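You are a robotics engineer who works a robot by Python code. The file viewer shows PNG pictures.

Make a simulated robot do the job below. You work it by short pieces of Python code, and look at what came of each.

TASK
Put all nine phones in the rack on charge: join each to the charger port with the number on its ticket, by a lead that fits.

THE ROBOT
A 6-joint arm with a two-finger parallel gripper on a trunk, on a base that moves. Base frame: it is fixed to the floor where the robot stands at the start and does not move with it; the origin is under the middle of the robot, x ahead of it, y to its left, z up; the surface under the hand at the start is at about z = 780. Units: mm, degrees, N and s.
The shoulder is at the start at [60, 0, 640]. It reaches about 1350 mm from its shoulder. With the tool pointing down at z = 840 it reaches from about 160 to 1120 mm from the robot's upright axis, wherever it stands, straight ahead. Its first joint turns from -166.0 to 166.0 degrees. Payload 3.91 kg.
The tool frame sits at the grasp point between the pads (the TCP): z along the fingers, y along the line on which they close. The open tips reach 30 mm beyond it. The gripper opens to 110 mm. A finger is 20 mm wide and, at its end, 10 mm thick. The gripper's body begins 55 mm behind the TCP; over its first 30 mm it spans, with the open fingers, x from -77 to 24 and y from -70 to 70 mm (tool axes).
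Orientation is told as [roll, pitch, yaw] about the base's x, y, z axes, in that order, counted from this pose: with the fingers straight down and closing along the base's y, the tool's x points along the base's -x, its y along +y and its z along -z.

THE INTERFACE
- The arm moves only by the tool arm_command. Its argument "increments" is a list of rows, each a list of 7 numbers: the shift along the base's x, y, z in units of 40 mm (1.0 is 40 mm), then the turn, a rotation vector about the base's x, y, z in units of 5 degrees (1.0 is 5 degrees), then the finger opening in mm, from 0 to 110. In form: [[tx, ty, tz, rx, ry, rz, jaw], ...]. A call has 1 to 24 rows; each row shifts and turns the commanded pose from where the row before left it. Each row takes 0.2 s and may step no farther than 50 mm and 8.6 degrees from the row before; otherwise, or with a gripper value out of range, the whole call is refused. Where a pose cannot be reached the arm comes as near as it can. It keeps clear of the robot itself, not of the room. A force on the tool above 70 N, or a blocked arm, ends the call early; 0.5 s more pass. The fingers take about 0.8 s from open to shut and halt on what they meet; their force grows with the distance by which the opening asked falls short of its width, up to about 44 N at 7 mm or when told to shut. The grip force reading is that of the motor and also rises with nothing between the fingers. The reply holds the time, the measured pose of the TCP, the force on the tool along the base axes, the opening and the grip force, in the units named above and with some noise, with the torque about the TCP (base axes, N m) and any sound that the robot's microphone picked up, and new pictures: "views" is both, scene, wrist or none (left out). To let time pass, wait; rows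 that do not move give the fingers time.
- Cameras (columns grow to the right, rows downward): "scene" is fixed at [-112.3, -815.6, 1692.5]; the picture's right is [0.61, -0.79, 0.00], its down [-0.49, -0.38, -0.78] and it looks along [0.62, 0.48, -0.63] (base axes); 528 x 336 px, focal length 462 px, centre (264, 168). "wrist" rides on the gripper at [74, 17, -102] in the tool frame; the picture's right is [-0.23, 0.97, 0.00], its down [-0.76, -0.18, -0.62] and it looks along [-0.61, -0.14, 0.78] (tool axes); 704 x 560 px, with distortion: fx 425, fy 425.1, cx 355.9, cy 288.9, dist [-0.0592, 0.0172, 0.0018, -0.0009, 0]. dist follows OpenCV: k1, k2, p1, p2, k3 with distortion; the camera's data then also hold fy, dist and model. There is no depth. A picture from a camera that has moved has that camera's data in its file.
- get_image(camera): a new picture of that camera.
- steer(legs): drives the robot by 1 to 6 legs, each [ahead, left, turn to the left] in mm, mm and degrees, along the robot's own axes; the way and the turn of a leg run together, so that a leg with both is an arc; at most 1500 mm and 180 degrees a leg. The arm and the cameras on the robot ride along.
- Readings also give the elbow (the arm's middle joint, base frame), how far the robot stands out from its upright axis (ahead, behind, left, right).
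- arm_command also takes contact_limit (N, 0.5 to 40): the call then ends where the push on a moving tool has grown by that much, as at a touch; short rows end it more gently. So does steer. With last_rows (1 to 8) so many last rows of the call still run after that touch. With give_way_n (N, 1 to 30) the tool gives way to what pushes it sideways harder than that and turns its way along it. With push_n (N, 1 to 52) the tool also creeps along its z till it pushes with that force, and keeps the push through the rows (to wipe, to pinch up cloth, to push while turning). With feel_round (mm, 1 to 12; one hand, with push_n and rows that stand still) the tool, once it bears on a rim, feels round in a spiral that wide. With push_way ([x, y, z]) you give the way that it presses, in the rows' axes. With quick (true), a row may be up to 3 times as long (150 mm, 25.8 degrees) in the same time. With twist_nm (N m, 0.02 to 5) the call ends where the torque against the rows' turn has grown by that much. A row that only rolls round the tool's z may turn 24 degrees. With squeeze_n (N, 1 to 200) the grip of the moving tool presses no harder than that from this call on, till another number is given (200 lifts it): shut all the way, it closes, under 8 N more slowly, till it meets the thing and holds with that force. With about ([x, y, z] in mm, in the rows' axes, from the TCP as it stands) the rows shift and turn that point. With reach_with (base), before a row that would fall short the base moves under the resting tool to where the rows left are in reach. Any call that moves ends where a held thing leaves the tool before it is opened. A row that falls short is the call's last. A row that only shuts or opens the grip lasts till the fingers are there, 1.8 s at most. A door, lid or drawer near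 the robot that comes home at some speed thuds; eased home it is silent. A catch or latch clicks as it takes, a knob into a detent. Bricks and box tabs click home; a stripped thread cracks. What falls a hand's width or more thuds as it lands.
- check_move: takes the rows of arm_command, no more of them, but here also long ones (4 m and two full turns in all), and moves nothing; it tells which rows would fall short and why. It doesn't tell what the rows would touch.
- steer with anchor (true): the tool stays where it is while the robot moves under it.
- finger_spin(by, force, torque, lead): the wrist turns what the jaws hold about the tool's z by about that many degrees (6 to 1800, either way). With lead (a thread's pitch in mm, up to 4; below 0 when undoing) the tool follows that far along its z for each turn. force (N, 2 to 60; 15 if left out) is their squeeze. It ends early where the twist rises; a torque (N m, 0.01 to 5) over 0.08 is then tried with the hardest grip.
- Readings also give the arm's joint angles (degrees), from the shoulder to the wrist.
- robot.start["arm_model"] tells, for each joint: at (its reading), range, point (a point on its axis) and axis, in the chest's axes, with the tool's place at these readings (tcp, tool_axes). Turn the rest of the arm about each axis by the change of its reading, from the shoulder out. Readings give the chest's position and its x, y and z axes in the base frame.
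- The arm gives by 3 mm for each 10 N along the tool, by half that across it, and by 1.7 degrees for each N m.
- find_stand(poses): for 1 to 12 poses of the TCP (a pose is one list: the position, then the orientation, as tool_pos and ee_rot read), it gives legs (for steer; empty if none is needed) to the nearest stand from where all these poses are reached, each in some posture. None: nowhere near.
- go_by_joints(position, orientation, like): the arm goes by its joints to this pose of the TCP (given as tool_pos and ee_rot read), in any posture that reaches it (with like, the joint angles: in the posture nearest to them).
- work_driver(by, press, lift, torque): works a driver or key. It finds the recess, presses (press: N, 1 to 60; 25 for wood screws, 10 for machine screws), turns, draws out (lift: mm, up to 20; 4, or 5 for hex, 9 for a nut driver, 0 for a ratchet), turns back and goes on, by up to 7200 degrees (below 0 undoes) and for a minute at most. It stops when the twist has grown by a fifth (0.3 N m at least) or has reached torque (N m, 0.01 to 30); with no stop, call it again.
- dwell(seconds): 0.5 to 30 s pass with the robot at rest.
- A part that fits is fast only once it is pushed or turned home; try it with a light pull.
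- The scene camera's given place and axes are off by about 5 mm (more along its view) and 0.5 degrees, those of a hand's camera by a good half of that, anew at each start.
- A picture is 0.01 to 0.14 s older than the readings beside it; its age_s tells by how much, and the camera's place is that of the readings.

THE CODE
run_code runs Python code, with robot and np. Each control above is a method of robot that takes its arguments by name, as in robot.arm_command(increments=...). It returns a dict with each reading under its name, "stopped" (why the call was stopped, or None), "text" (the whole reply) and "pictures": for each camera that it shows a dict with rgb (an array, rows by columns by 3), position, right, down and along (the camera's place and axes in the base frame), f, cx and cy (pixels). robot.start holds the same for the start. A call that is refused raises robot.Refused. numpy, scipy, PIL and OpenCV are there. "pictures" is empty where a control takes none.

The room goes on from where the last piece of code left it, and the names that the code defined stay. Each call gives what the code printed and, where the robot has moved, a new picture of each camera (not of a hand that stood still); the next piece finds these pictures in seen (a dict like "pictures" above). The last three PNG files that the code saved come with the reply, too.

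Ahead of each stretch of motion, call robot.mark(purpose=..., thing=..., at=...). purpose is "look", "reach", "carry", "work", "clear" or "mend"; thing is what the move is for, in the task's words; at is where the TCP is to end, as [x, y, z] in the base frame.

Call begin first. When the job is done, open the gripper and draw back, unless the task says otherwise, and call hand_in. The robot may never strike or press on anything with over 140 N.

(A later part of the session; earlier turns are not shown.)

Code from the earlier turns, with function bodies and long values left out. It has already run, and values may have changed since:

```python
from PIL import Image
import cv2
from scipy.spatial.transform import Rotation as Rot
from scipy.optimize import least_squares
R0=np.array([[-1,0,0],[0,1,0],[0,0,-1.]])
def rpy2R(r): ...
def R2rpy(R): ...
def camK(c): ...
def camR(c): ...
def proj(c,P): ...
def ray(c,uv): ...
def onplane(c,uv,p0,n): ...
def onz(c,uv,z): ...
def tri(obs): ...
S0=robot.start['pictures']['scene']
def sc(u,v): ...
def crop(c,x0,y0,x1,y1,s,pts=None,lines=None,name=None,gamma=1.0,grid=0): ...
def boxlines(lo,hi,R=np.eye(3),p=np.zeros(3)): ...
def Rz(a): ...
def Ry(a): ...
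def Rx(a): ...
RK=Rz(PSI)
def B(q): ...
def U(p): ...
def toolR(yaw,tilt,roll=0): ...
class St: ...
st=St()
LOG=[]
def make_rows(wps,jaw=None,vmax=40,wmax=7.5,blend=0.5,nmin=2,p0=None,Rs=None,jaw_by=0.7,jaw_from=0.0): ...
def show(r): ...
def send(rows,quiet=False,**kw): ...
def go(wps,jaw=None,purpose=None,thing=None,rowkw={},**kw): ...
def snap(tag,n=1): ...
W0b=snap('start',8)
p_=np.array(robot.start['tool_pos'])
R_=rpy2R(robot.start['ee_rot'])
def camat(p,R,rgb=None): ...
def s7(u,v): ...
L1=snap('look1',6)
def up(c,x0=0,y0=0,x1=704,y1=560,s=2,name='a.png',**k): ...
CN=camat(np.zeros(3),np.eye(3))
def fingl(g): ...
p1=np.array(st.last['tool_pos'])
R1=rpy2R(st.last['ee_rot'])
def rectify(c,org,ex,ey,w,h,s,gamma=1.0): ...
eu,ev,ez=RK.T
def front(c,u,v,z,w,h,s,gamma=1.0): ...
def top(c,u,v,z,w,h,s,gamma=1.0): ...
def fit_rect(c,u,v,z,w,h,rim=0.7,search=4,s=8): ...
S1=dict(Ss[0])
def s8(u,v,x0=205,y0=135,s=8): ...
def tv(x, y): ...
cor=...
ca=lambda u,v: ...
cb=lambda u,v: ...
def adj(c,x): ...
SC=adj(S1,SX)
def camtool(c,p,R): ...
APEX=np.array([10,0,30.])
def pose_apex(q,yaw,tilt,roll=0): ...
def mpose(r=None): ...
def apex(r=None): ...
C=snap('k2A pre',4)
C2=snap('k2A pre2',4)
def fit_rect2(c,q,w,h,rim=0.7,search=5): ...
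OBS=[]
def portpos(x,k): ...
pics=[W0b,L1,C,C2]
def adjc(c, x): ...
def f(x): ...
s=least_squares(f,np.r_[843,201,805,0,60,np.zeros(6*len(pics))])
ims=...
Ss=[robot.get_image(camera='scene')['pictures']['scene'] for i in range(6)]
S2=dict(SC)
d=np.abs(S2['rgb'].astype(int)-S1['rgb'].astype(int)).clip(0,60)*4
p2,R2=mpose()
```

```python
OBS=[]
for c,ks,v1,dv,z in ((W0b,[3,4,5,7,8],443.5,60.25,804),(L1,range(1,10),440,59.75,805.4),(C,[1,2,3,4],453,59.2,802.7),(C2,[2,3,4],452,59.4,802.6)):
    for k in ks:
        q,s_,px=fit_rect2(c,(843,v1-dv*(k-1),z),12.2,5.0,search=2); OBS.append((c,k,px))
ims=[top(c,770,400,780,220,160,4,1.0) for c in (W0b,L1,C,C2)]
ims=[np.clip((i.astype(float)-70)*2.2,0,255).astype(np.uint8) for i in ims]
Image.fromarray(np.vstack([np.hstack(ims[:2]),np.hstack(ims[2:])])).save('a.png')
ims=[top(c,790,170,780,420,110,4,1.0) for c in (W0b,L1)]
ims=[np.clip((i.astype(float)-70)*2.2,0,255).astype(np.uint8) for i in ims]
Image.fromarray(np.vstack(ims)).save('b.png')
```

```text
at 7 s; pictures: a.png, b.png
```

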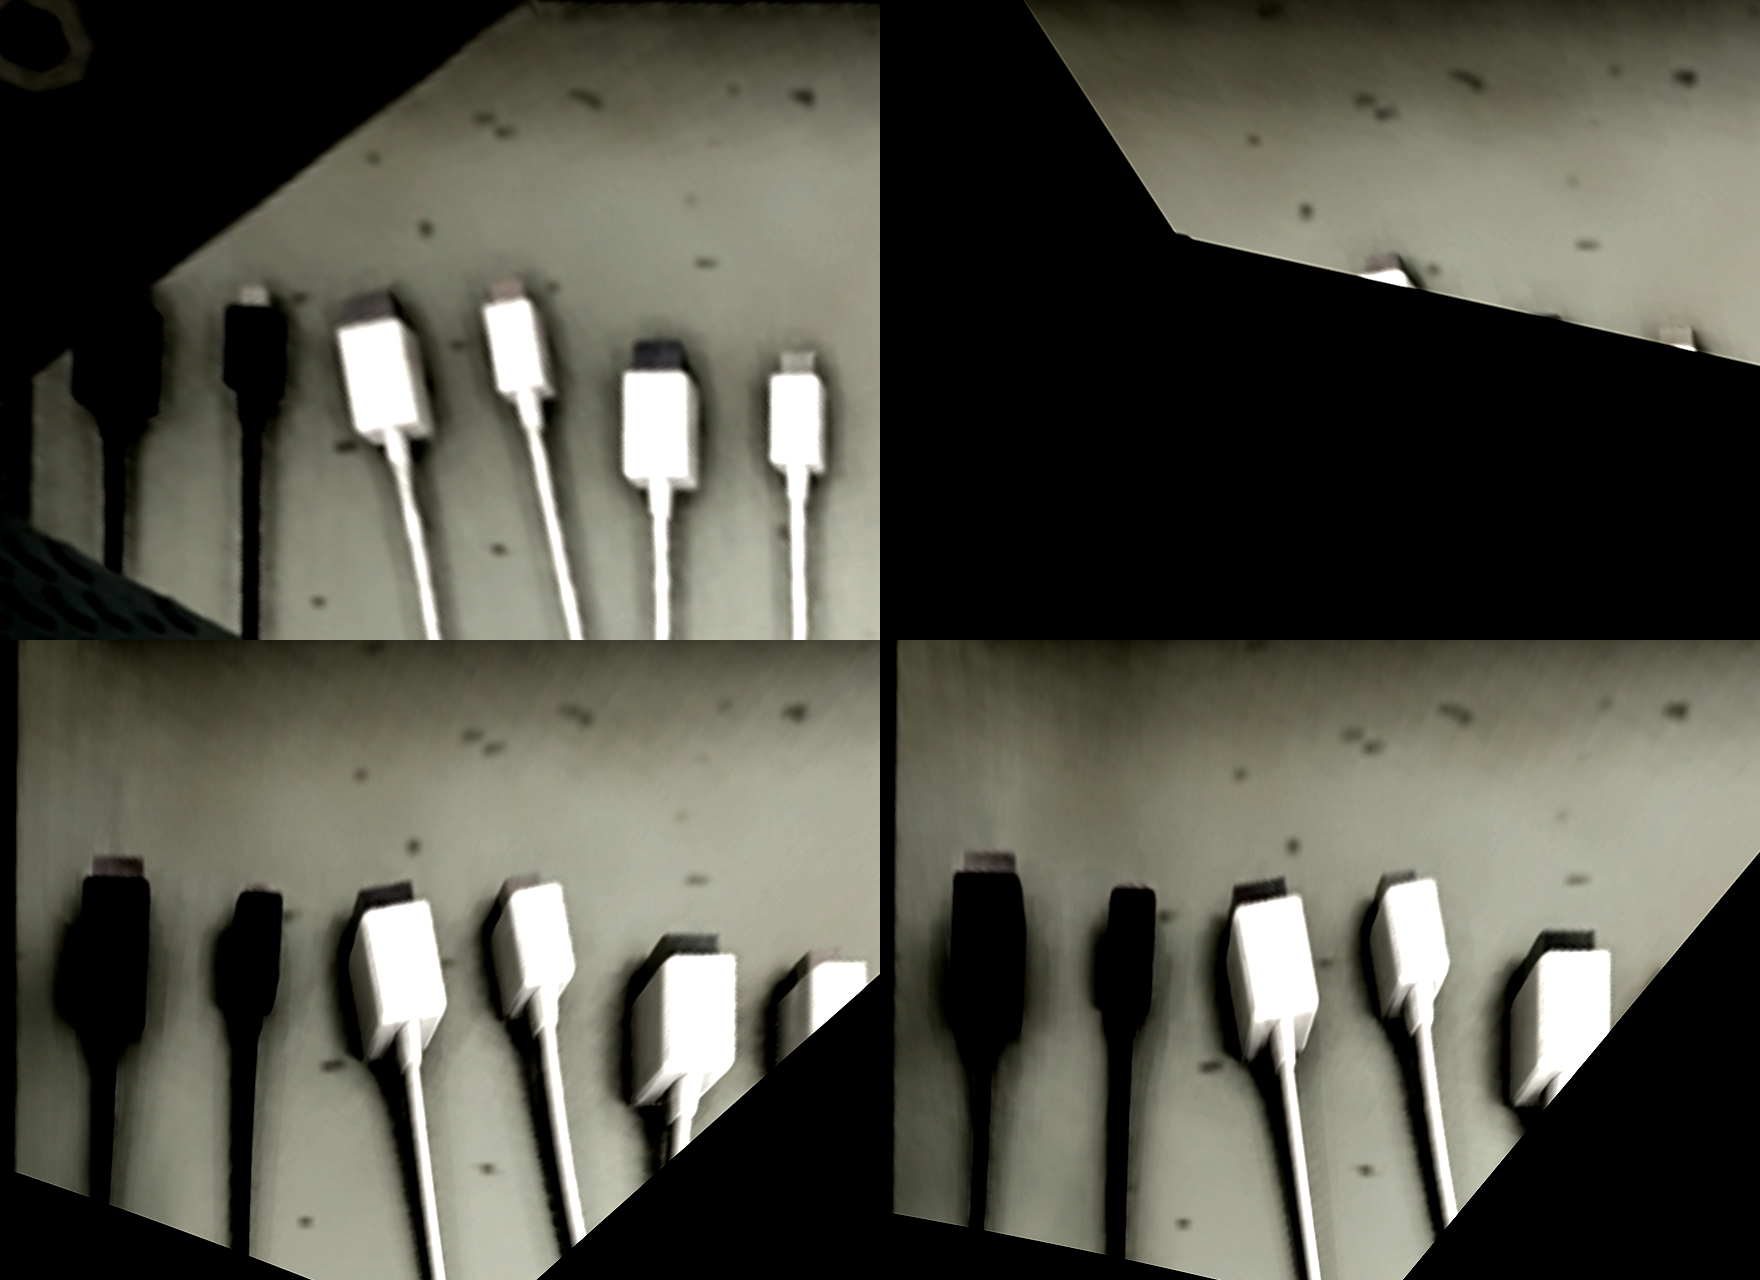

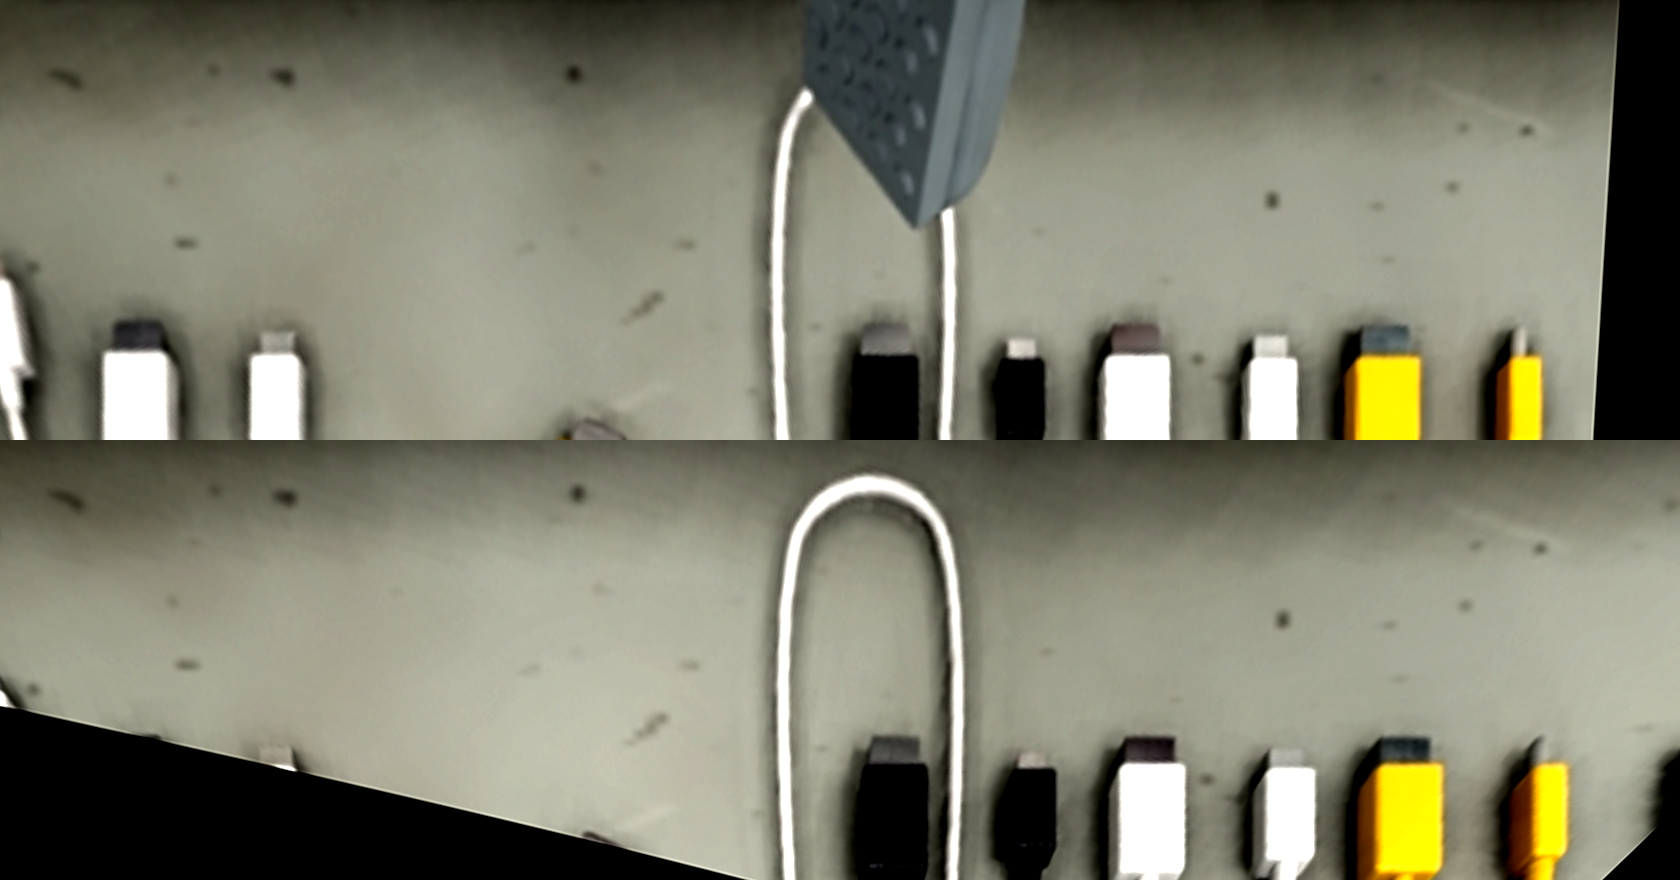

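```python
def spot(c,uv,z=780,win=3.5):
    o=top(c,uv[0],uv[1],z,2*win+4,2*win+4,6).astype(float).mean(2); o=cv2.GaussianBlur(o,(0,0),2)
    d=np.clip(np.median(o)-o,0,None); n=o.shape[0]; Y,X=np.mgrid[:n,:n]
    d[np.hypot(X-n/2,Y-n/2)>win*6]=0; d=np.clip(d-0.4*d.max(),0,None)
    x=((X*d).sum()/d.sum()+.5-n/2)/6; y=((Y*d).sum()/d.sum()+.5-n/2)/6
    return proj(c,B([uv[0]-y,uv[1]-x,z]))[0]
A_=lambda x,y:(770+(320-y%640)/4,400-(x%880-440)/4); B_=lambda x,y:(790+(220-y%440)/4,170-(x-840)/4)
SP=[[(W0b,A_(426,229)),(L1,A_(1306,211)),(C,A_(413,846)),(C2,A_(1293,846))],
[(W0b,A_(373,158)),(L1,A_(1253,140)),(C,A_(361,775)),(C2,A_(1240,775))],
[(W0b,A_(804,96)),(L1,A_(1686,77)),(C,A_(795,712)),(C2,A_(1676,710))],
[(W0b,A_(706,263)),(L1,A_(1587,244)),(C,A_(697,880)),(C2,A_(1577,880))],
[(W0b,A_(319,601)),(C,A_(306,1222)),(C2,A_(1183,1224))],
[(W0b,A_(499,549)),(C,A_(488,1168)),(C2,A_(1365,1170))],
[(W0b,B_(574,73)),(L1,B_(577,493))],[(W0b,B_(1272,201)),(L1,B_(1283,619))],[(W0b,B_(1527,130)),(L1,B_(1540,548))],[(W0b,B_(1453,187)),(L1,B_(1465,605))]]
SPO=[[(c,spot(c,uv)) for c,uv in s_] for s_ in SP]
ka=lambda u,v:s8(u,v,130,215,6); kb=lambda u,v:s8(u-780,v,500,145,6); kc=lambda u,v:s8(u,v,235,170,6)
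FING=[((10,-55,30),ka(466,107)),((-10,-55,30),ka(594,364)),((10,55,30),kb(889,134)),((-10,55,30),kb(890,446)),((10,15,30),kc(988,131)),((10,-15,30),kc(468,243)),((-10,-15,30),kc(558,517))]
def mount(c,x):  # x: shift and turn of the camera in its own axes
    c=dict(c); M=camR(c); c['position']=c['position']+x[:3]@M; M=Rot.from_rotvec(np.radians(x[3:6])).as_matrix()@M; c['right'],c['down'],c['along']=M; return c
def bundle(sp=0.5,sr=0.12):
    n=len(pics)
    def f(x):
        res=[]; h=x[6:12]
        cs={c['tag']:adjc(mount(c,h),x[12+6*i:18+6*i]) for i,c in enumerate(pics)}
        for c,k,px in OBS: res+=list((proj(cs[c['tag']],B(portpos(x,k)))[0]-px)/0.25)
        for j,s_ in enumerate(SPO):
            q=x[12+6*n+2*j:14+6*n+2*j]
            for c,px in s_: res+=list((proj(cs[c['tag']],B([q[0],q[1],x[5]]))[0]-px)/0.35)
        cn=mount(CN,h)
        for P,px in FING: res+=list((proj(cn,P)[0]-px)/0.8)
        res+=list(h[:3]/2.5)+list(h[3:]/0.3)
        for i in range(n): res+=list(x[12+6*i:15+6*i]/sp)+list(x[15+6*i:18+6*i]/sr)
        return np.array(res)
    s=least_squares(f,np.r_[853,203,798,0,62,780,np.zeros(6+6*n),np.array([s_[0][1] for s_ in SP]).ravel()])
    print('rack',s.x[:6],'+-',np.sqrt(np.diag(np.linalg.inv(s.jac.T@s.jac)))[:6]);print('mount',s.x[6:12]); 
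    for i in range(n): print(U(s.x[12+6*i:15+6*i]),U(s.x[15+6*i:18+6*i]))
    print('cost',2*s.cost,len(s.fun)); return s
s=bundle(); s=bundle(2,0.2)
```

```text
rack [853.22 202.82 798.22  -0.41  62.1  779.14] +- [0.74 0.52 0.52 0.12 0.12 0.51]
mount [ 0.06 -0.46 -1.26  0.15  0.04 -0.13]
[0.71 0.25 1.16] [-0.01 -0.28 -0.02]
[-0.52  0.67 -0.22] [ 0.08  0.09 -0.01]
[-0.33 -0.22 -0.47] [ 0.    0.02 -0.03]
[ 0.13 -0.7  -0.46] [0.07 0.11 0.09]
cost 38.12762460965341 146
rack [853.13 203.15 797.96  -0.28  62.02 778.96] +- [2.12 1.42 1.48 0.2  0.39 1.55]
mount [-0.09 -0.27 -0.71  0.05 -0.03 -0.09]
[1.85 0.51 2.01] [-0.07 -0.09 -0.03]
[-0.68  0.93 -0.47] [ 0.07  0.01 -0.03]
[-0.85 -0.43 -0.76] [ 0.   -0.04 -0.05]
[-0.32 -1.   -0.78] [0.09 0.05 0.07]
cost 11.037563279205434 146
at 7 s; pictures: none, as the robot has not moved
```

```python
from scipy.spatial import ConvexHull
from scipy.ndimage import map_coordinates, gaussian_filter
ZT=779.6
_d=np.random.RandomState(0).randn(400,3); _d/=np.linalg.norm(_d,axis=1,keepdims=True)
_g=np.array([(np.cos(a)*np.cos(b),np.sin(a)*np.cos(b),np.sin(b)) for a in np.linspace(0,np.pi/2,4) for b in np.linspace(0,np.pi/2,4)])
_sg=np.array([(i,j,k) for i in(-1,1) for j in(-1,1) for k in(-1,1)],float)
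def rbox(lo,hi,r):
    lo=np.array(lo,float);hi=np.array(hi,float);c=(lo+hi)/2;h=(hi-lo)/2-r
    return np.vstack([c+s*(h+r*_g) for s in _sg])
# plug frame: origin = middle of the housing's front face, x along the tip, z up
DIM={'A':dict(L=26,W=16,H=8,sl=9,sw=12,sh=4.5),'C':dict(L=21,W=12,H=6.5,sl=6.6,sw=8.3,sh=2.5),'M':dict(L=19,W=10.5,H=6.5,sl=5.5,sw=6.9,sh=1.9),'R':dict(L=22,W=9,H=8,sl=8,sw=3.5,sh=3.5)}
def hous(d): return rbox((-d['L'],-d['W']/2,-d['H']/2),(0,d['W']/2,d['H']/2),0.9)
def shell(d): return rbox((0,-d['sw']/2,-d['sh']/2),(d['sl'],d['sw']/2,d['sh']/2),0.05)
def boot(d,ext=30): 
    a=np.linspace(0,2*np.pi,12,endpoint=False)
    return np.vstack([np.c_[np.full(12,-d['L']-x),r*np.cos(a),r*np.sin(a)] for x,r in ((0,3.2),(ext,3.2))])
def hull(c,P):
    uv=proj(c,P); h=ConvexHull(uv); return uv[h.vertices],h.vertices
def inside(poly,pts,m=0):
    po=poly.astype(np.float32).reshape(-1,1,2)
    return np.array([cv2.pointPolygonTest(po,(float(p[0]),float(p[1])),True)>-m for p in pts])
def chan(c,col):
    key='ch'+col
    if key not in c:
        im=c['rgb'].astype(float)
        v={'w':im.min(2),'k':-im.mean(2),'y':(im[...,0]+im[...,1])/2-im[...,2]}[col]
        c[key]=gaussian_filter(v,0.6)
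    return c[key]
def sil_samples(c,Pl,o,Rp,step=1.5):
    uv,idx=hull(c,o+Pl@Rp.T); out=[]
    for i in range(len(uv)):
        j=(i+1)%len(uv); e=uv[j]-uv[i]; l=np.linalg.norm(e)
        if l<2.5: continue
        n=np.array([e[1],-e[0]])/l
        for t in (np.arange(int(l/step))+0.5)/int(l/step): out.append((idx[i],idx[j],t,n,uv[i]+t*e))
    return out
def find_edges(c,col,sam,rng,occl=(),thr=3.):
    ch=chan(c,col); out=[]
    if not sam: return out
    pts=np.array([s[4] for s in sam]); ok=(pts[:,0]>3)&(pts[:,0]<700)&(pts[:,1]>3)
    for poly,m in occl: ok&=~inside(poly,pts,m)
    ts=np.arange(-rng,rng+.01,0.1)
    for s,k in zip(sam,ok):
        if not k: continue
        xy=s[4]+ts[:,None]*s[3]; v=map_coordinates(ch,[xy[:,1],xy[:,0]],order=1,mode='nearest')
        g=-np.gradient(gaussian_filter(v,4,mode='nearest'),0.1); i=np.argmax(g*np.exp(-0.5*(ts/(1.5*rng))**2))
        if g[i]>thr and 1<i<len(ts)-2: out.append((s[0],s[1],s[2],s[3],xy[i],min(g[i],25)/25))
    return out
def edge_res(c,Pl,o,Rp,E):
    if not E: return np.zeros(0)
    uv=proj(c,o+Pl@Rp.T)
    i=np.array([e[0] for e in E]);j=np.array([e[1] for e in E]);t=np.array([e[2] for e in E])[:,None]
    return (((uv[i]*(1-t)+uv[j]*t)-np.array([e[4] for e in E]))*np.array([e[3] for e in E])).sum(1)*np.sqrt([e[5] for e in E])
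BODY=np.array([(0,560),(0,500),(65,400),(672,305),(704,330),(704,560)],float)
def finger_polys(g):
    out=[(BODY,2)]
    for s in (-1,1):
        a,b=sorted((s*g/2,s*(g/2+10))); out.append((hull(CN,rbox((-10,a,-55),(10,b,30),0.05))[0],1.5))
        a,b=sorted((s*g/2,s*(g/2+14.5))); out.append((hull(CN,rbox((-10,a,-55),(10,b,2),0.05))[0],1.5))
    return out
def fit_plug(cs,col,posef,x0,sig,dimf,rngs=(6,4,2.5,1.5),occ=None):
    x=np.array(x0,float); x0=x.copy()
    for rng in rngs:
        o,Rp=posef(x); d=dimf(x); Es=[]
        for c in cs:
            oc=[(hull(c,o+boot(d)@Rp.T)[0],1.5)]+(occ if occ is not None else finger_polys(c['jaw']))
            Es.append(find_edges(c,col,sil_samples(c,hous(d),o,Rp),rng,oc))
        def f(x):
            o,Rp=posef(x); H=hous(dimf(x))
            return np.r_[np.concatenate([edge_res(c,H,o,Rp,E) for c,E in zip(cs,Es)])/0.5,(x-x0)/sig]
        s=least_squares(f,x,loss='soft_l1'); x=s.x
    n=sum(len(E) for E in Es)
    return x,(round(float(np.sqrt(np.mean(s.fun[:n]**2))*0.5),2),n),Es
def plug_lines(c,o,Rp,d,sh=True):
    L=[(proj(c,l),(255,0,0)) for l in boxlines((-d['L'],-d['W']/2,-d['H']/2),(0,d['W']/2,d['H']/2),Rp,o)]
    if sh: L+=[(proj(c,l),(0,120,255)) for l in boxlines((0,-d['sw']/2,-d['sh']/2),(d['sl'],d['sw']/2,d['sh']/2),Rp,o)]
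    return L
def plug_crop(c,o,Rp,d,half=40,s=5,**k):
    m=proj(c,o+Rp@np.array([-d['L']/2+3,0,0]))[0]
    return crop(c,m[0]-half,m[1]-half,m[0]+half,m[1]+half,s,lines=plug_lines(c,o,Rp,d),**k)
AJ={c['tag']:adjc(mount(c,s.x[6:12]),s.x[12+6*i:18+6*i]) for i,c in enumerate(pics)}
ims=[]
for nm,ty,col,q,tags in (('w4A','A','w',(768,414,9),['start','k2A pre','k2A pre2']),('w3A','A','w',(757,346,0),['start','k2A pre','k2A pre2']),('k2A','A','k',(772,480,0),['k2A pre','k2A pre2']),('w4s','C','w',(773,383,9),['start','k2A pre','k2A pre2']),('k2s','M','k',(772,446,0),['start','k2A pre','k2A pre2']),('y1A','A','y',(756,35,0),['start','look1']),('y1s','R','y',(756,2,0),['start','look1']),('w1s','C','w',(756,64,0),['start','look1']),('k1s','M','k',(756,125,0),['start','look1'])):
    D=DIM[ty]; dimf=lambda x:dict(D,L=x[3],W=x[4],H=x[5]); posef=lambda x:(B([x[0],x[1],779+x[5]/2]),RK@Rz(x[2]))
    cs=[AJ[t] for t in tags]
    x,e,_=fit_plug(cs,col,posef,list(q)+[D['L'],D['W'],D['H']],np.array([5,5,5,3,2,2.]),dimf); print(nm,x,e)
    ims.append([plug_crop(c,*posef(x),dimf(x),half=40,s=4.5) for c in cs])
allim=[i for r_ in ims for i in r_]
while len(allim)%5: allim.append(np.zeros_like(allim[0]))
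allim=[cv2.resize(i,(360,360)) for i in allim]
Image.fromarray(np.vstack([np.hstack(allim[i:i+5]) for i in range(0,len(allim),5)])).save('a.png')
```

```text
w4A [768.82 415.63  10.23  25.43  15.66   7.79] (0.14, 227)
w3A [756.99 344.76   0.12  25.51  15.62   7.74] (0.18, 246)
k2A [776.67 480.32  -2.76  25.95  15.47   7.19] (0.14, 158)
w4s [774.67 382.24  10.59  21.36  11.45   6.87] (0.25, 168)
k2s [774.21 446.35  -2.37  19.2   10.37   6.61] (0.22, 132)
y1A [755.08  34.73  -0.44  25.25  15.2    7.82] (0.09, 131)
y1s [754.82   0.84  -0.02  22.07   7.08   7.9 ] (0.1, 93)
w1s [755.49  61.37  -0.43  21.61   9.01   6.61] (0.4, 89)
k1s [755.74 124.96   0.62  19.14  10.6    6.57] (0.13, 85)
at 7 s; pictures: a.png
```

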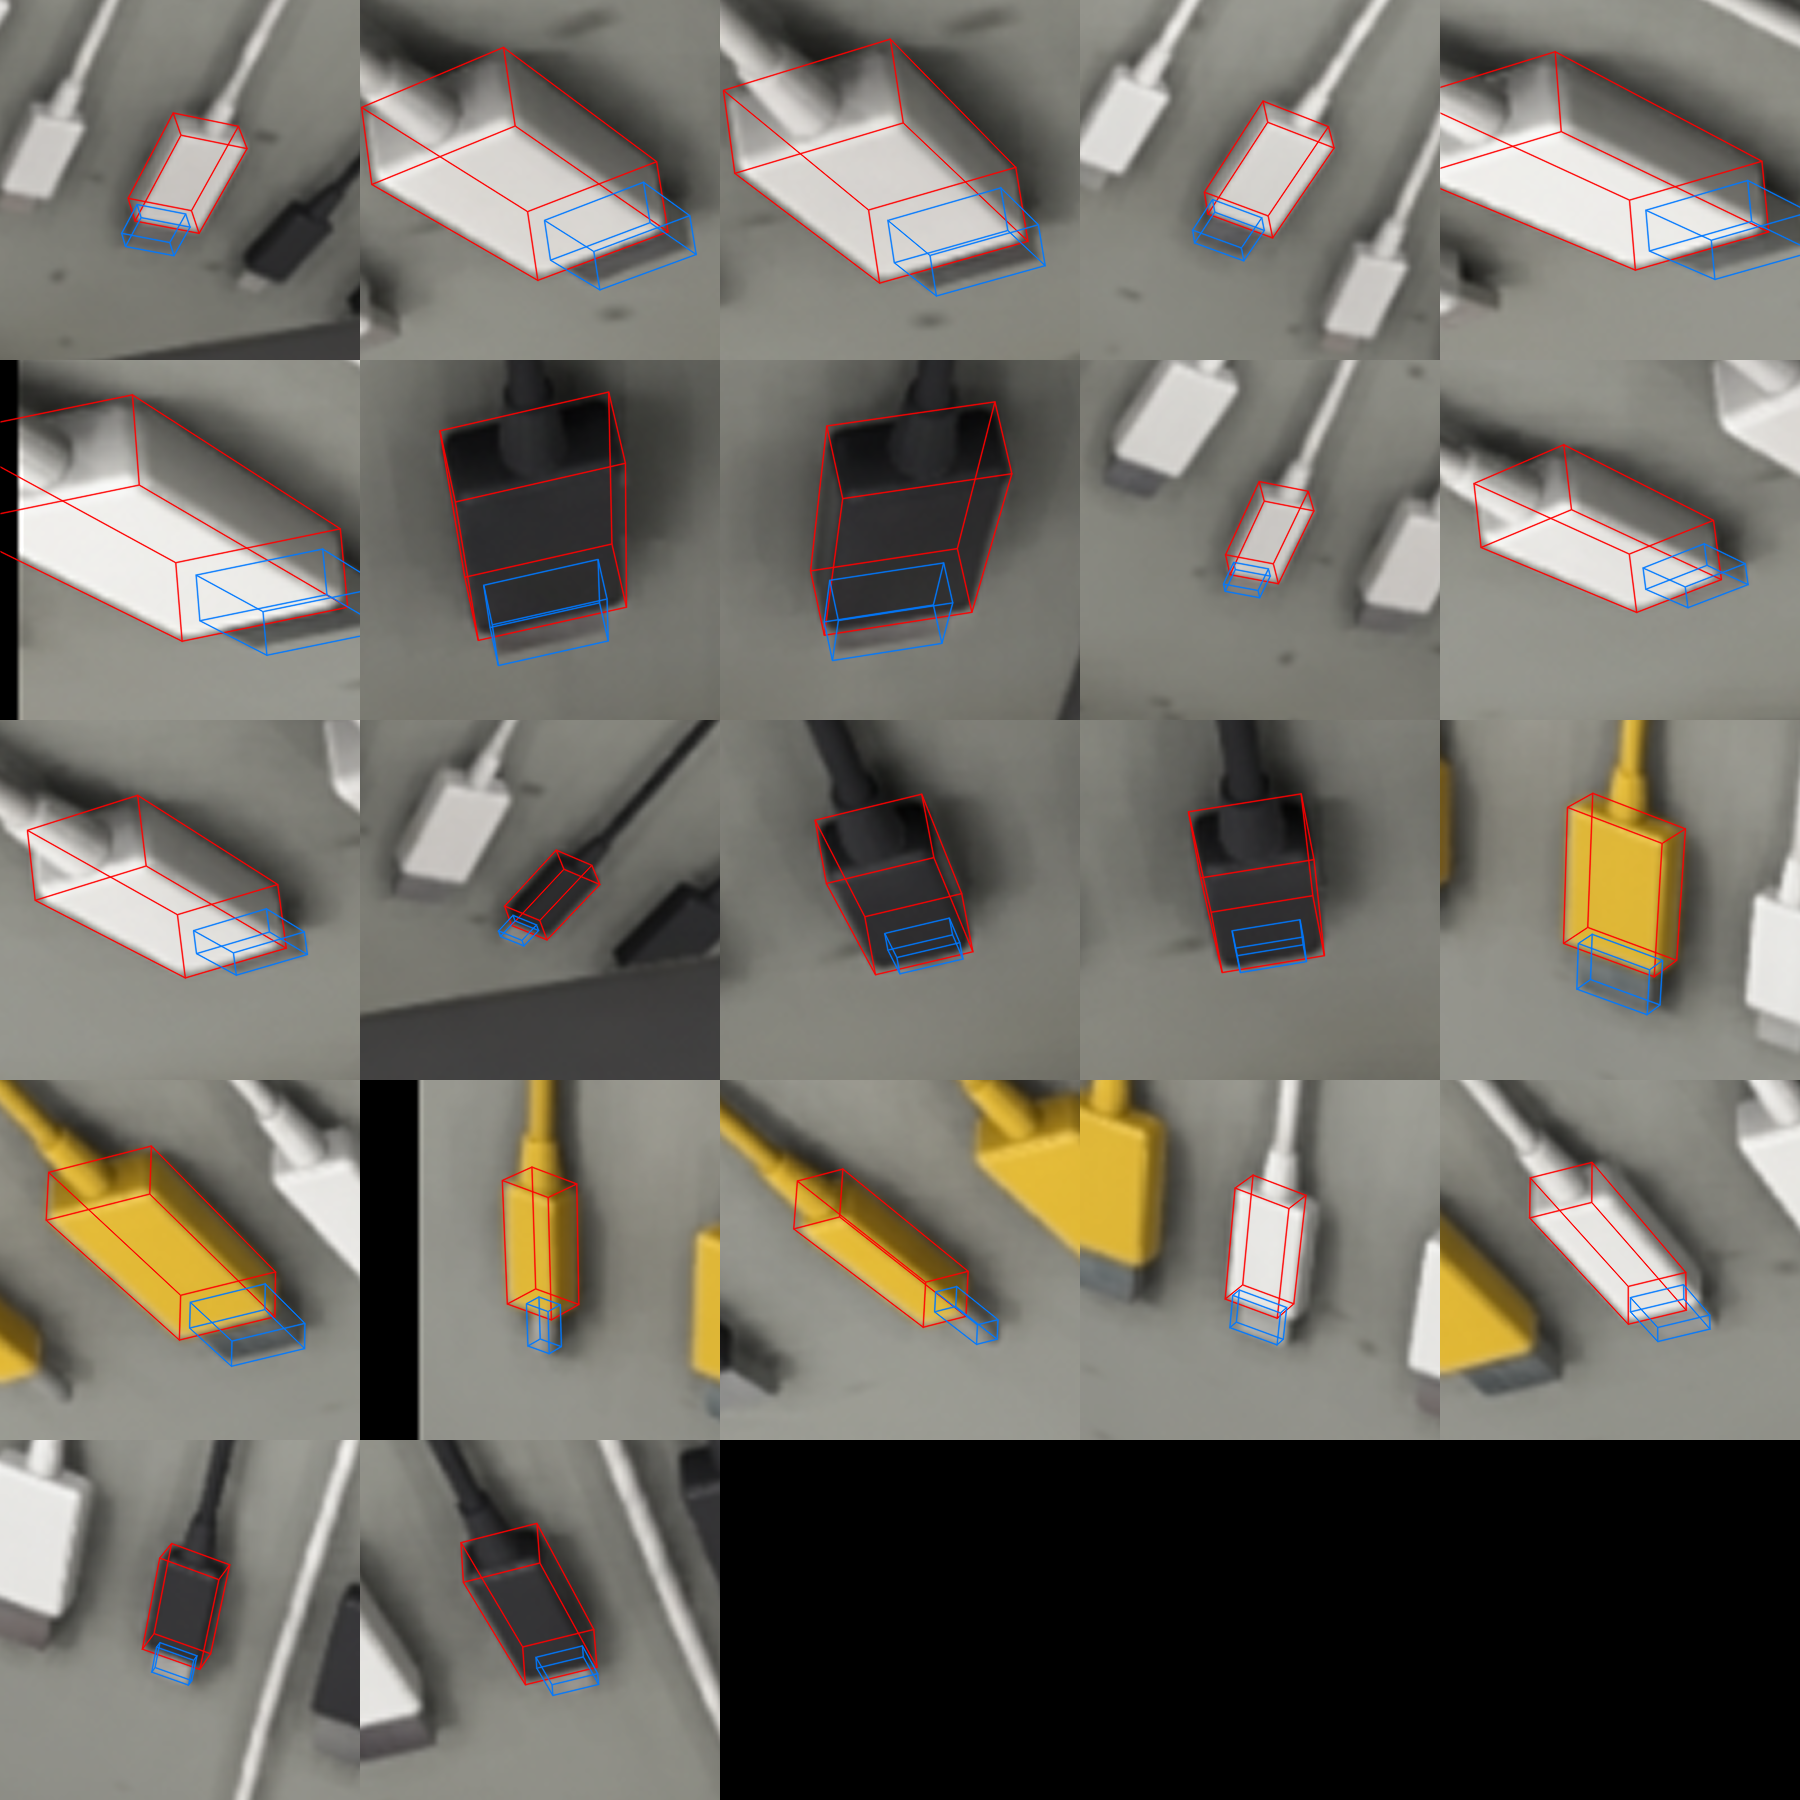

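```python
DIM={'A':dict(L=25.3,W=15.5,H=7.6,sl=8.8,sw=12,sh=4.5),'C':dict(L=21.3,W=11.5,H=6.5,sl=6.6,sw=8.3,sh=2.5),'M':dict(L=19.2,W=10.5,H=6.5,sl=5.5,sw=6.9,sh=1.9),'R':dict(L=22,W=7.5,H=7.5,sl=8.5,sw=3.5,sh=3.5)}
MOUNT=s.x[6:12].copy()
P3=[];P2=[]
for k,(a,b) in cor.items():
    P3.append(onz(AJ['start'],tv(*a),779+3.5)[0]);P2.append(s8(*b)); print(k,U(P3[-1]),end='; ')
P3+=[p_+R_@np.array([0,60,28]),p_+R_@np.array([0,-60,28]),p1+R1@np.array([0,-24,29])];P2+=[ca(217,655),ca(553,805),cb(1490,768)]
P3=np.array(P3);P2=np.array(P2)
f=lambda x:np.r_[(proj(adj(S0,x),P3)-P2).ravel()/0.5,x[:3]/6,x[3:]/0.5]
SX=least_squares(f,np.zeros(6)).x; print('\n',SX,(proj(adj(S0,SX),P3)-P2).T)
SC=adj(S1,SX)
print('skirting bottom',U(onz(SC,[s8(300,597,100,260,10),s8(1200,392,100,260,10)],0)))
print('table left edge',U(onz(SC,[s8(500,98),s8(755,72),(191,159.5)],ZT)))
print('table front edge',U(onz(SC,[(191,159.5),(229,335)],ZT)))
print('k0A,k0s',U(onz(SC,[s8(960,1096),s8(1012,1181)],ZT+4)))
sg=U(onz(SC,[(323.5,303),(335.5,329)],ZT)); print('sign',sg,'top',U(onplane(SC,[(320.3,286.5)],B(sg[1]),eu)), 'mat',U(onz(SC,[(345,288.5),(232,314)],ZT)))
Ta=camtool(SC,p_,R_);Tb=camtool(SC,p1,R1);Tc=camtool(SC,p2,R2); cc=lambda u,v:s8(u,v,190,70,10)
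print('brown low near corner',tri([(Ta,ca(640,418)),(Tb,cb(1545,465)),(Tc,cc(850,493))]))
print('brown low far corner',tri([(Ta,ca(712,375)),(Tb,cb(1645,398)),(Tc,cc(928,408))]))
print('brown top far corner',tri([(Ta,ca(727,215)),(Tb,cb(1540,262)),(Tc,cc(822,310))]))
print('brown top far other corner',tri([(Ta,ca(645,168)),(Tb,cb(1475,150)),(Tc,cc(748,218))]))
print('pivot screw',tri([(Ta,ca(603,125)),(Tb,cb(1368,245)),(Tc,cc(668,308))]))
print('cam low corner',tri([(Tb,cb(965,678)),(Tc,cc(357,747))]),tri([(Tb,cb(886,668)),(Tc,cc(280,747))]))
HAND={'body':rbox((-24,-52,-92),(24,52,-55),0.1),'brown':rbox((-115,-33,-108),(-76,33,-48),3),'cam':np.array([(83,0,-97),(83,28,-97),(105,0,-130),(105,35,-130),(66,0,-110),(66,28,-110)],float),'block':rbox((-48,-16,-98),(-24,16,-60),.1)}
for yw,ro in ((0,0),(10,2),(15,3),(20,3),(20,5),(25,4)):
    p,R=pose_apex([760,477,781],yw,45,ro); print(yw,ro,{k:round(U(p+v@R.T)[:,1].max(),1) for k,v in HAND.items()})
Rw=toolR(0,45); print('at contact',{k:round(U(B([718.79,465.37,860.8])+v@(Rot.from_rotvec(np.radians(B([1.78,.39,1.36]))).as_matrix()@Rw).T)[:,1].max(),1) for k,v in HAND.items()})
```

```text
k2s [765.3 447.2 782.5]; w4s [765.2  381.28 782.5 ]; w3s [746.87 311.37 782.5 ]; y2A [721.26 237.85 782.5 ]; y2s [708.1  206.56 782.5 ]; w2s [607.22 180.86 782.5 ]; k1A [744.46 158.83 782.5 ]; k1s [746.96 124.97 782.5 ]; w1A [744.37  96.58 782.5 ]; w1s [745.05  62.73 782.5 ]; y1A [744.28  34.35 782.5 ]; y1s [745.32   0.5  782.5 ]; 
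 [-6.32  4.76 10.46  0.11  0.37  0.33] [[-0.1  -0.01  0.01  0.48  0.71  0.25  0.18  0.08  0.11 -0.18  0.23 -0.21  0.51 -1.15 -0.87]
 [-0.12  0.36 -0.04  0.37  0.11  0.25 -0.2  -0.32  0.33 -0.16  0.43  0.24 -0.73 -0.54 -0.04]]
skirting bottom [[156.88 506.77   0.  ]
 [540.08 508.77   0.  ]]
table left edge [[747.6  508.61 779.6 ]
 [858.79 498.8  779.6 ]
 [487.17 504.39 779.6 ]]
table front edge [[ 487.17  504.39  779.6 ]
 [ 476.   -151.29  779.6 ]]
k0A,k0s [[742.05 -44.62 783.6 ]
 [745.59 -79.22 783.6 ]]
sign [[ 707.52 -127.84  779.6 ]
 [ 708.77 -198.85  779.6 ]] top [[708.77 -97.98 803.33]] mat [[ 772.73 -102.73  779.6 ]
 [ 493.66 -100.9   779.6 ]]
brown low near corner (array([-78.42, -34.7 , -50.91]), [array([0., 0.]), array([-0.2,  0.1]), array([ 0.1, -0.2])])
brown low far corner (array([-112.22,  -36.28,  -49.15]), [array([0. , 0.1]), array([-0.2, -0.8]), array([0.2, 0.5])])
brown top far corner (array([-117.11,  -33.8 , -102.93]), [array([-0.5, -1.1]), array([0.2, 0.2]), array([0.5, 0.6])])
brown top far other corner (array([-120.86,    2.24, -112.5 ]), [array([-1.8, -3.9]), array([1.1, 1.7]), array([1.5, 1.5])])
pivot screw (array([ -87.36,  -13.29, -132.93]), [array([0.2, 0.6]), array([-0.3, -1.1]), array([0. , 0.4])])
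cam low corner (array([ 91.89,  32.18, -77.52]), [array([ 0. , -0.1]), array([-0. ,  0.1])]) (array([115.7 ,  66.45, -73.83]), [array([ 0. , -0.1]), array([-0. ,  0.1])])
0 0 {'body': np.float64(529.0), 'brown': np.float64(510.0), 'cam': np.float64(512.0), 'block': np.float64(493.0)}
10 2 {'body': np.float64(519.0), 'brown': np.float64(509.6), 'cam': np.float64(478.7), 'block': np.float64(485.2)}
15 3 {'body': np.float64(513.5), 'brown': np.float64(509.1), 'cam': np.float64(465.5), 'block': np.float64(481.3)}
20 3 {'body': np.float64(509.3), 'brown': np.float64(510.9), 'cam': np.float64(453.0), 'block': np.float64(479.1)}
20 5 {'body': np.float64(506.4), 'brown': np.float64(506.1), 'cam': np.float64(451.7), 'block': np.float64(475.6)}
25 4 {'body': np.float64(503.4), 'brown': np.float64(510.2), 'cam': np.float64(440.1), 'block': np.float64(475.2)}
at contact {'body': np.float64(515.3), 'brown': np.float64(496.0), 'cam': np.float64(495.8), 'block': np.float64(478.9)}
at 7 s; pictures: none, as the robot has not moved
```

```python
st.p=st.p+B([-0.4,-0.3,2.0])
w0=pose_apex([753,474,ZT+22],20,45,4); w1=pose_apex([761.5,480,ZT+12],20,45,4)
r=go([w0,w1],jaw=29,purpose='reach',thing='big plug of the left black lead',rowkw=dict(vmax=14,wmax=4)); print(apex())
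c=snap('k2A low',2)
x,e,_=fit_plug([c],'k',lambda x:(B([x[0],x[1],ZT+3.8]),RK@Rz(x[2])),[776.5,481,-2.8],np.array([5,5,5.]),lambda x:DIM['A'],rngs=(4,2.5,1.5)); print(x,e)
plug_crop(c,B([x[0],x[1],ZT+3.8]),RK@Rz(x[2]),DIM['A'],half=90,s=5,name='a.png',gamma=0.7)
```

```text
t 8.5 stop None | rack [748.87 472.38 820.5 ] err [-0.01 -0.93  0.68] rot err [ 0.09  0.09 -0.1 ] | F [ 0.46 -0.78 -0.5 ] T [ 0.02  0.   -0.01] gap 29.8 gf 0.0 J [3.7, 13.5, 0.0, 107.0, -24.7, 16.0, 36.3]
    joints allow a turn about the tool's z of: [130.0, -210.0]
[761.45 479.09 792.28]
[779.91 482.02  -3.63] (0.26, 93)
at 8 s; pictures: scene, wrist, a.png
```

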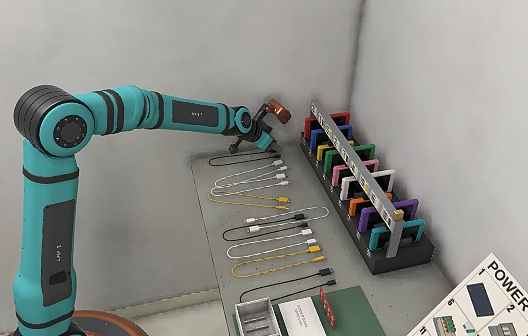

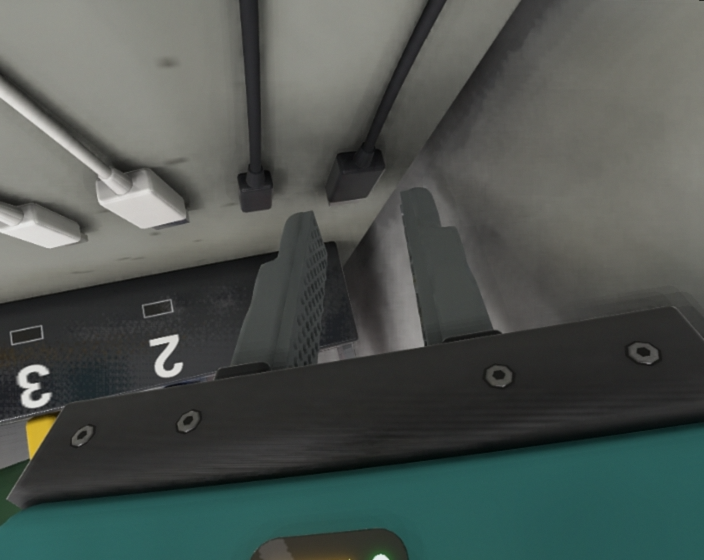

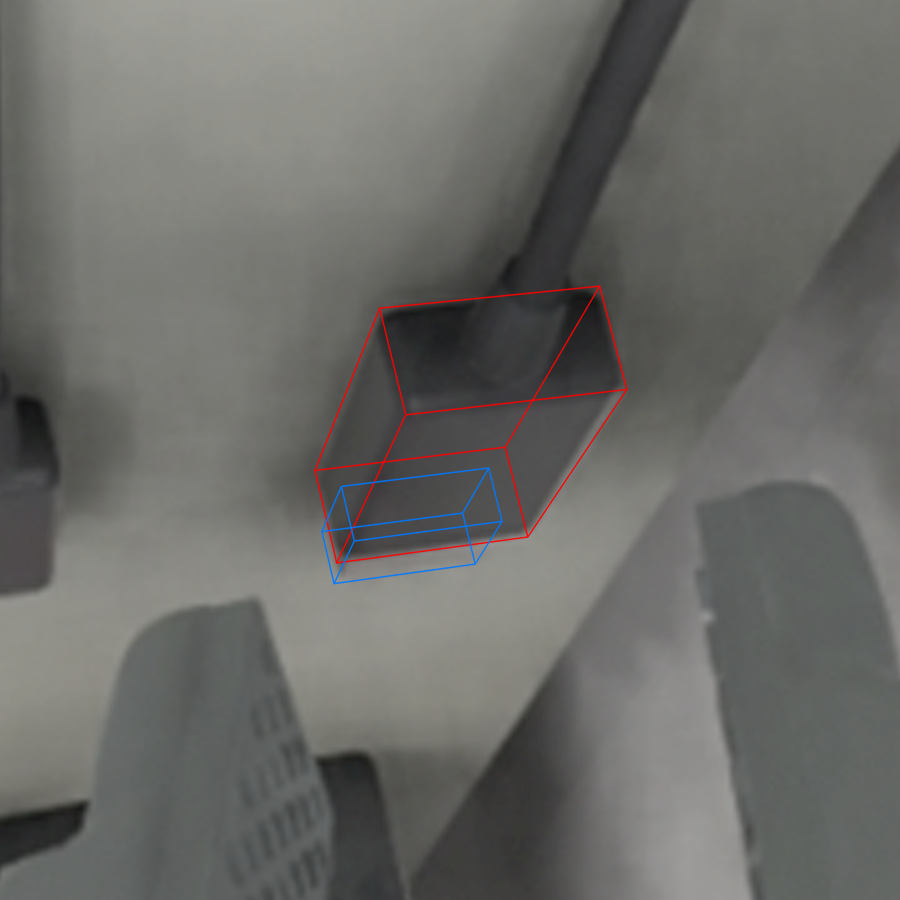

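```python
def line_rows(dq,step,jaw=None):
    dq=B(dq); n=max(1,int(np.ceil(np.linalg.norm(dq)/step)))
    return [[*map(float,dq/n/40),0.,0.,0.,float(st.jaw if jaw is None else jaw)] for i in range(n)]
def still(jaw=None,n=1): return [[0.,0.,0.,0.,0.,0.,float(st.jaw if jaw is None else jaw)] for i in range(n)]
rows=line_rows([1.0,1.3,-7],4)+line_rows([0,0,-7],1.5)
r=send(rows,contact_limit=3); print(apex()); print(r['text'])
```

```text
t 10.5 stop stopped in row 7: the force on the tool changed by as much as was asked; the commanded pose now lies on the row's line, as far along as the tool got | rack [750.04 473.65 808.8 ] err [ 0.16 -0.96  2.98] rot err [ 0.1  -0.22  0.13] | F [0.64 0.48 0.9 ] T [-0.03  0.    0.  ] gap 29.7 gf 0.1 J [3.6, 14.1, 0.0, 107.4, -26.9, 15.0, 38.5]
    joints allow a turn about the tool's z of: [130.0, -210.0] | stopped in row 7: the force on the tool changed by as much as was asked; the commanded pose now lies on the row's line, as far along as the tool got
[762.75 480.42 780.65]
clock: 10.5
tool_pos: [883.8, -76.2, 808.8]
ee_rot: [5.7, -45.1, -21.1]
wrist_force: [0.8, 0.0, 0.9]
ft_torque: [-0.02, 0.02, 0.0]
finger_gap: 29.7
finger_force: 0.1
joint angles: [3.6, 14.1, 0.0, 107.4, -26.9, 15.0, 38.5]
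elbow: [248.4, -12.3, 1203.5]
joints allow a turn about the tool's z of: [130.0, -210.0]
robot x, y, heading: [-0.5, 1.5, -0.3]
stands out: [942.0, 305.0, 305.0, 305.0]
chest position: [62.2, -0.3, 638.0]
chest axes: [[1.0, 0.0, -0.0041], [0.0, 1.0, 0.0002], [0.0041, -0.0002, 1.0]]
stopped in row 7: the force on the tool changed by as much as was asked; the commanded pose now lies on the row's line, as far along as the tool got
at 10 s; pictures: scene, wrist
```

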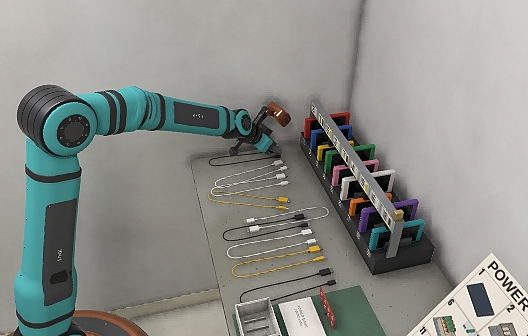

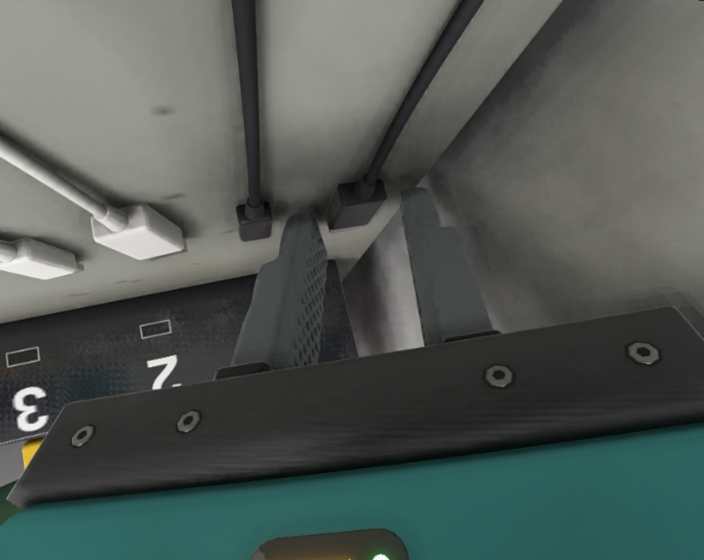

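```python
def send(rows,quiet=False,**kw):
    r=None
    for i in range(0,len(rows),24):
        part=rows[i:i+24]
        r=robot.arm_command(increments=part,**kw)
        path=[(st.p.copy(),st.R.copy())]
        for row in part:
            st.p=st.p+np.array(row[:3])*40; st.R=Rot.from_rotvec(np.radians(np.array(row[3:6])*5)).as_matrix()@st.R; st.jaw=row[6]; path.append((st.p.copy(),st.R.copy()))
        st.last=r; LOG.append((part,kw,{k:v for k,v in r.items() if k!='pictures'}))
        if r['stopped'] or kw.get('push_n') or kw.get('give_way_n'):
            pm=np.array(r['tool_pos'])
            if r['stopped'] and 'row\'s line' in r['stopped'] and not kw.get('last_rows'):
                import re
                k=int(re.search(r'row (\d+)',r['stopped']).group(1)); k=min(k,len(part))
                a,b=path[k-1][0],path[k][0]; d=(b-a)/max(np.linalg.norm(b-a),1e-9)
                st.p=a+d*((pm-a)@d); st.R=path[k][1]
            else: st.p=pm
        if not quiet: show(r)
        if r['stopped']: break
    return r
def show(r):
    p=np.array(r['tool_pos']);R=rpy2R(r['ee_rot'])
    print('t',r['clock'],'| apex',U(p+R@APEX),'err',U(p-st.p),'rot err',U(np.degrees(Rot.from_matrix(R@st.R.T).as_rotvec())),'| F',U(r['wrist_force']),'T',U(r['ft_torque']),'gap',r['finger_gap'],'gf',r['finger_force'],'J',r['joint angles'])
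    std=('clock','tool_pos','ee_rot','wrist_force','ft_torque','finger_gap','finger_force','joint angles','elbow','robot x','stands out','chest','joints allow')
    ex=[l[:200] for l in r['text'].split('\n') if not l.startswith(std)]
    if ex: print('   ',' | '.join(ex))
st.p,st.R=pose_apex([762.5,481.3,780.5],20,45,4)
r=send(line_rows([0,0,0.4],1)+still(0,2))
c=snap('k2A grip',3)
crop(c,280,140,440,280,7,name='a.png',gamma=0.6,grid=20)
```

```text
t 11.3 | apex [763.02 480.41 780.7 ] err [ 0.52 -0.94 -0.22] rot err [ 0.05 -0.03  0.13] | F [-0.86 -0.52  2.  ] T [ 0.01 -0.03  0.03] gap 14.6 gf 43.9 J [3.6, 14.1, 0.0, 107.3, -26.8, 15.1, 38.4]
    mean force: [-0.9, 0.12, 2.1]
at 11 s; pictures: scene, wrist, a.png
```

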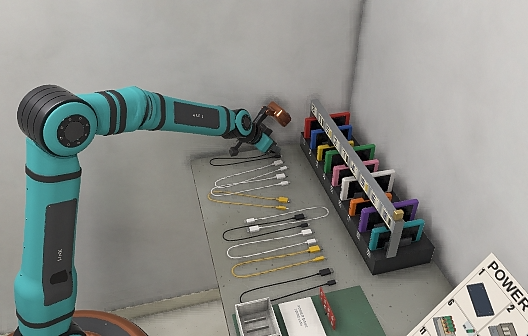

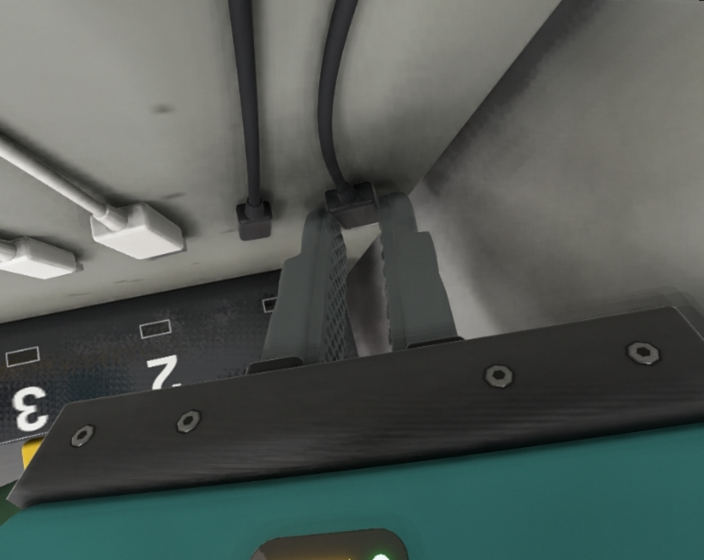

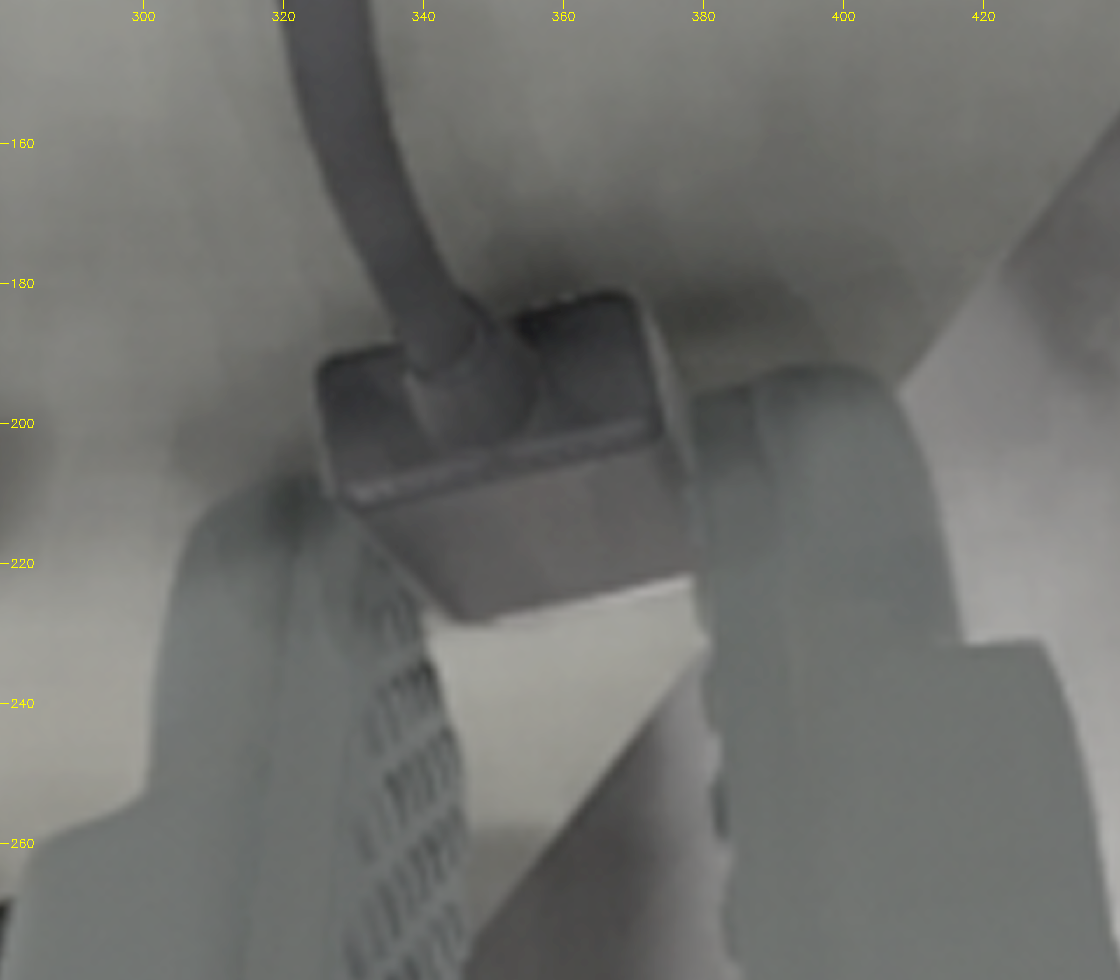

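```python
w0=pose_apex([768,477,792],18,45,3.6); w1=pose_apex([810,451.5,795.5],-0.3,45,0)
r=go([w0,w1],purpose='carry',thing='big plug of the left black lead to port 1',rowkw=dict(vmax=14,wmax=4,blend=0.8))
c=snap('k2A preins',4)
def intool(c):
    d=dict(c); 
    for k in ('position','right','down','along'): d[k]=CN[k]
    return d
def hand_pose(x,tilt):   # x: ahead, left, up of the apex, pitch, yaw, roll of the plug in the grip (tool frame result)
    G=(Ry(-tilt)@R0).T
    return APEX+G@np.array(x[:3]),G@Rz(x[4])@Ry(-x[3])@Rx(x[5])
def fit_hand(c,ty,col,tilt,x0,sig=(1.5,1,1.0,3,1.5,1.5),gap=None):
    ct=intool(c); D=DIM[ty]
    x,e,Es=fit_plug([ct],col,lambda x:hand_pose(x,tilt),x0,np.array(sig),lambda x:D,rngs=(5,3,2,1.5),occ=finger_polys(gap or D['W']-0.5))
    return x,e,Es[0]
x,e,E=fit_hand(c,'A','k',45,[15,0,2.7,0,0,0]); print(x,e)
o,Rp=hand_pose(x,45)
crop(c,290,150,430,270,9,lines=plug_lines(CN,o,Rp,DIM['A']),pts=[e[4] for e in E],gamma=0.55,name='a.png')
for k in (1,2,3):
    print(k,fit_rect2(c,(854,451.5-62*(k-1),798),12.6,5.2,search=4)[:2])
```

```text
t 13.2 | apex [809.89 451.56 795.72] err [-0.11 -0.1   0.22] rot err [ 0.21 -0.    0.21] | F [-1.26 -0.33  0.  ] T [ 0.    0.   -0.01] gap 14.6 gf 43.9 J [2.6, 17.6, 0.0, 100.7, -49.5, 31.9, 71.1]
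[15.58 -1.68  3.59  4.92 -2.13 -1.67] (0.12, 52)
1 (array([854. , 450.6, 798.3]), 0.8367245197296143)
2 (array([854. , 389.5, 798.4]), 0.9020401835441589)
3 (array([854. , 327.8, 798.4]), 0.9021074175834656)
at 13 s; pictures: scene, wrist, a.png
```

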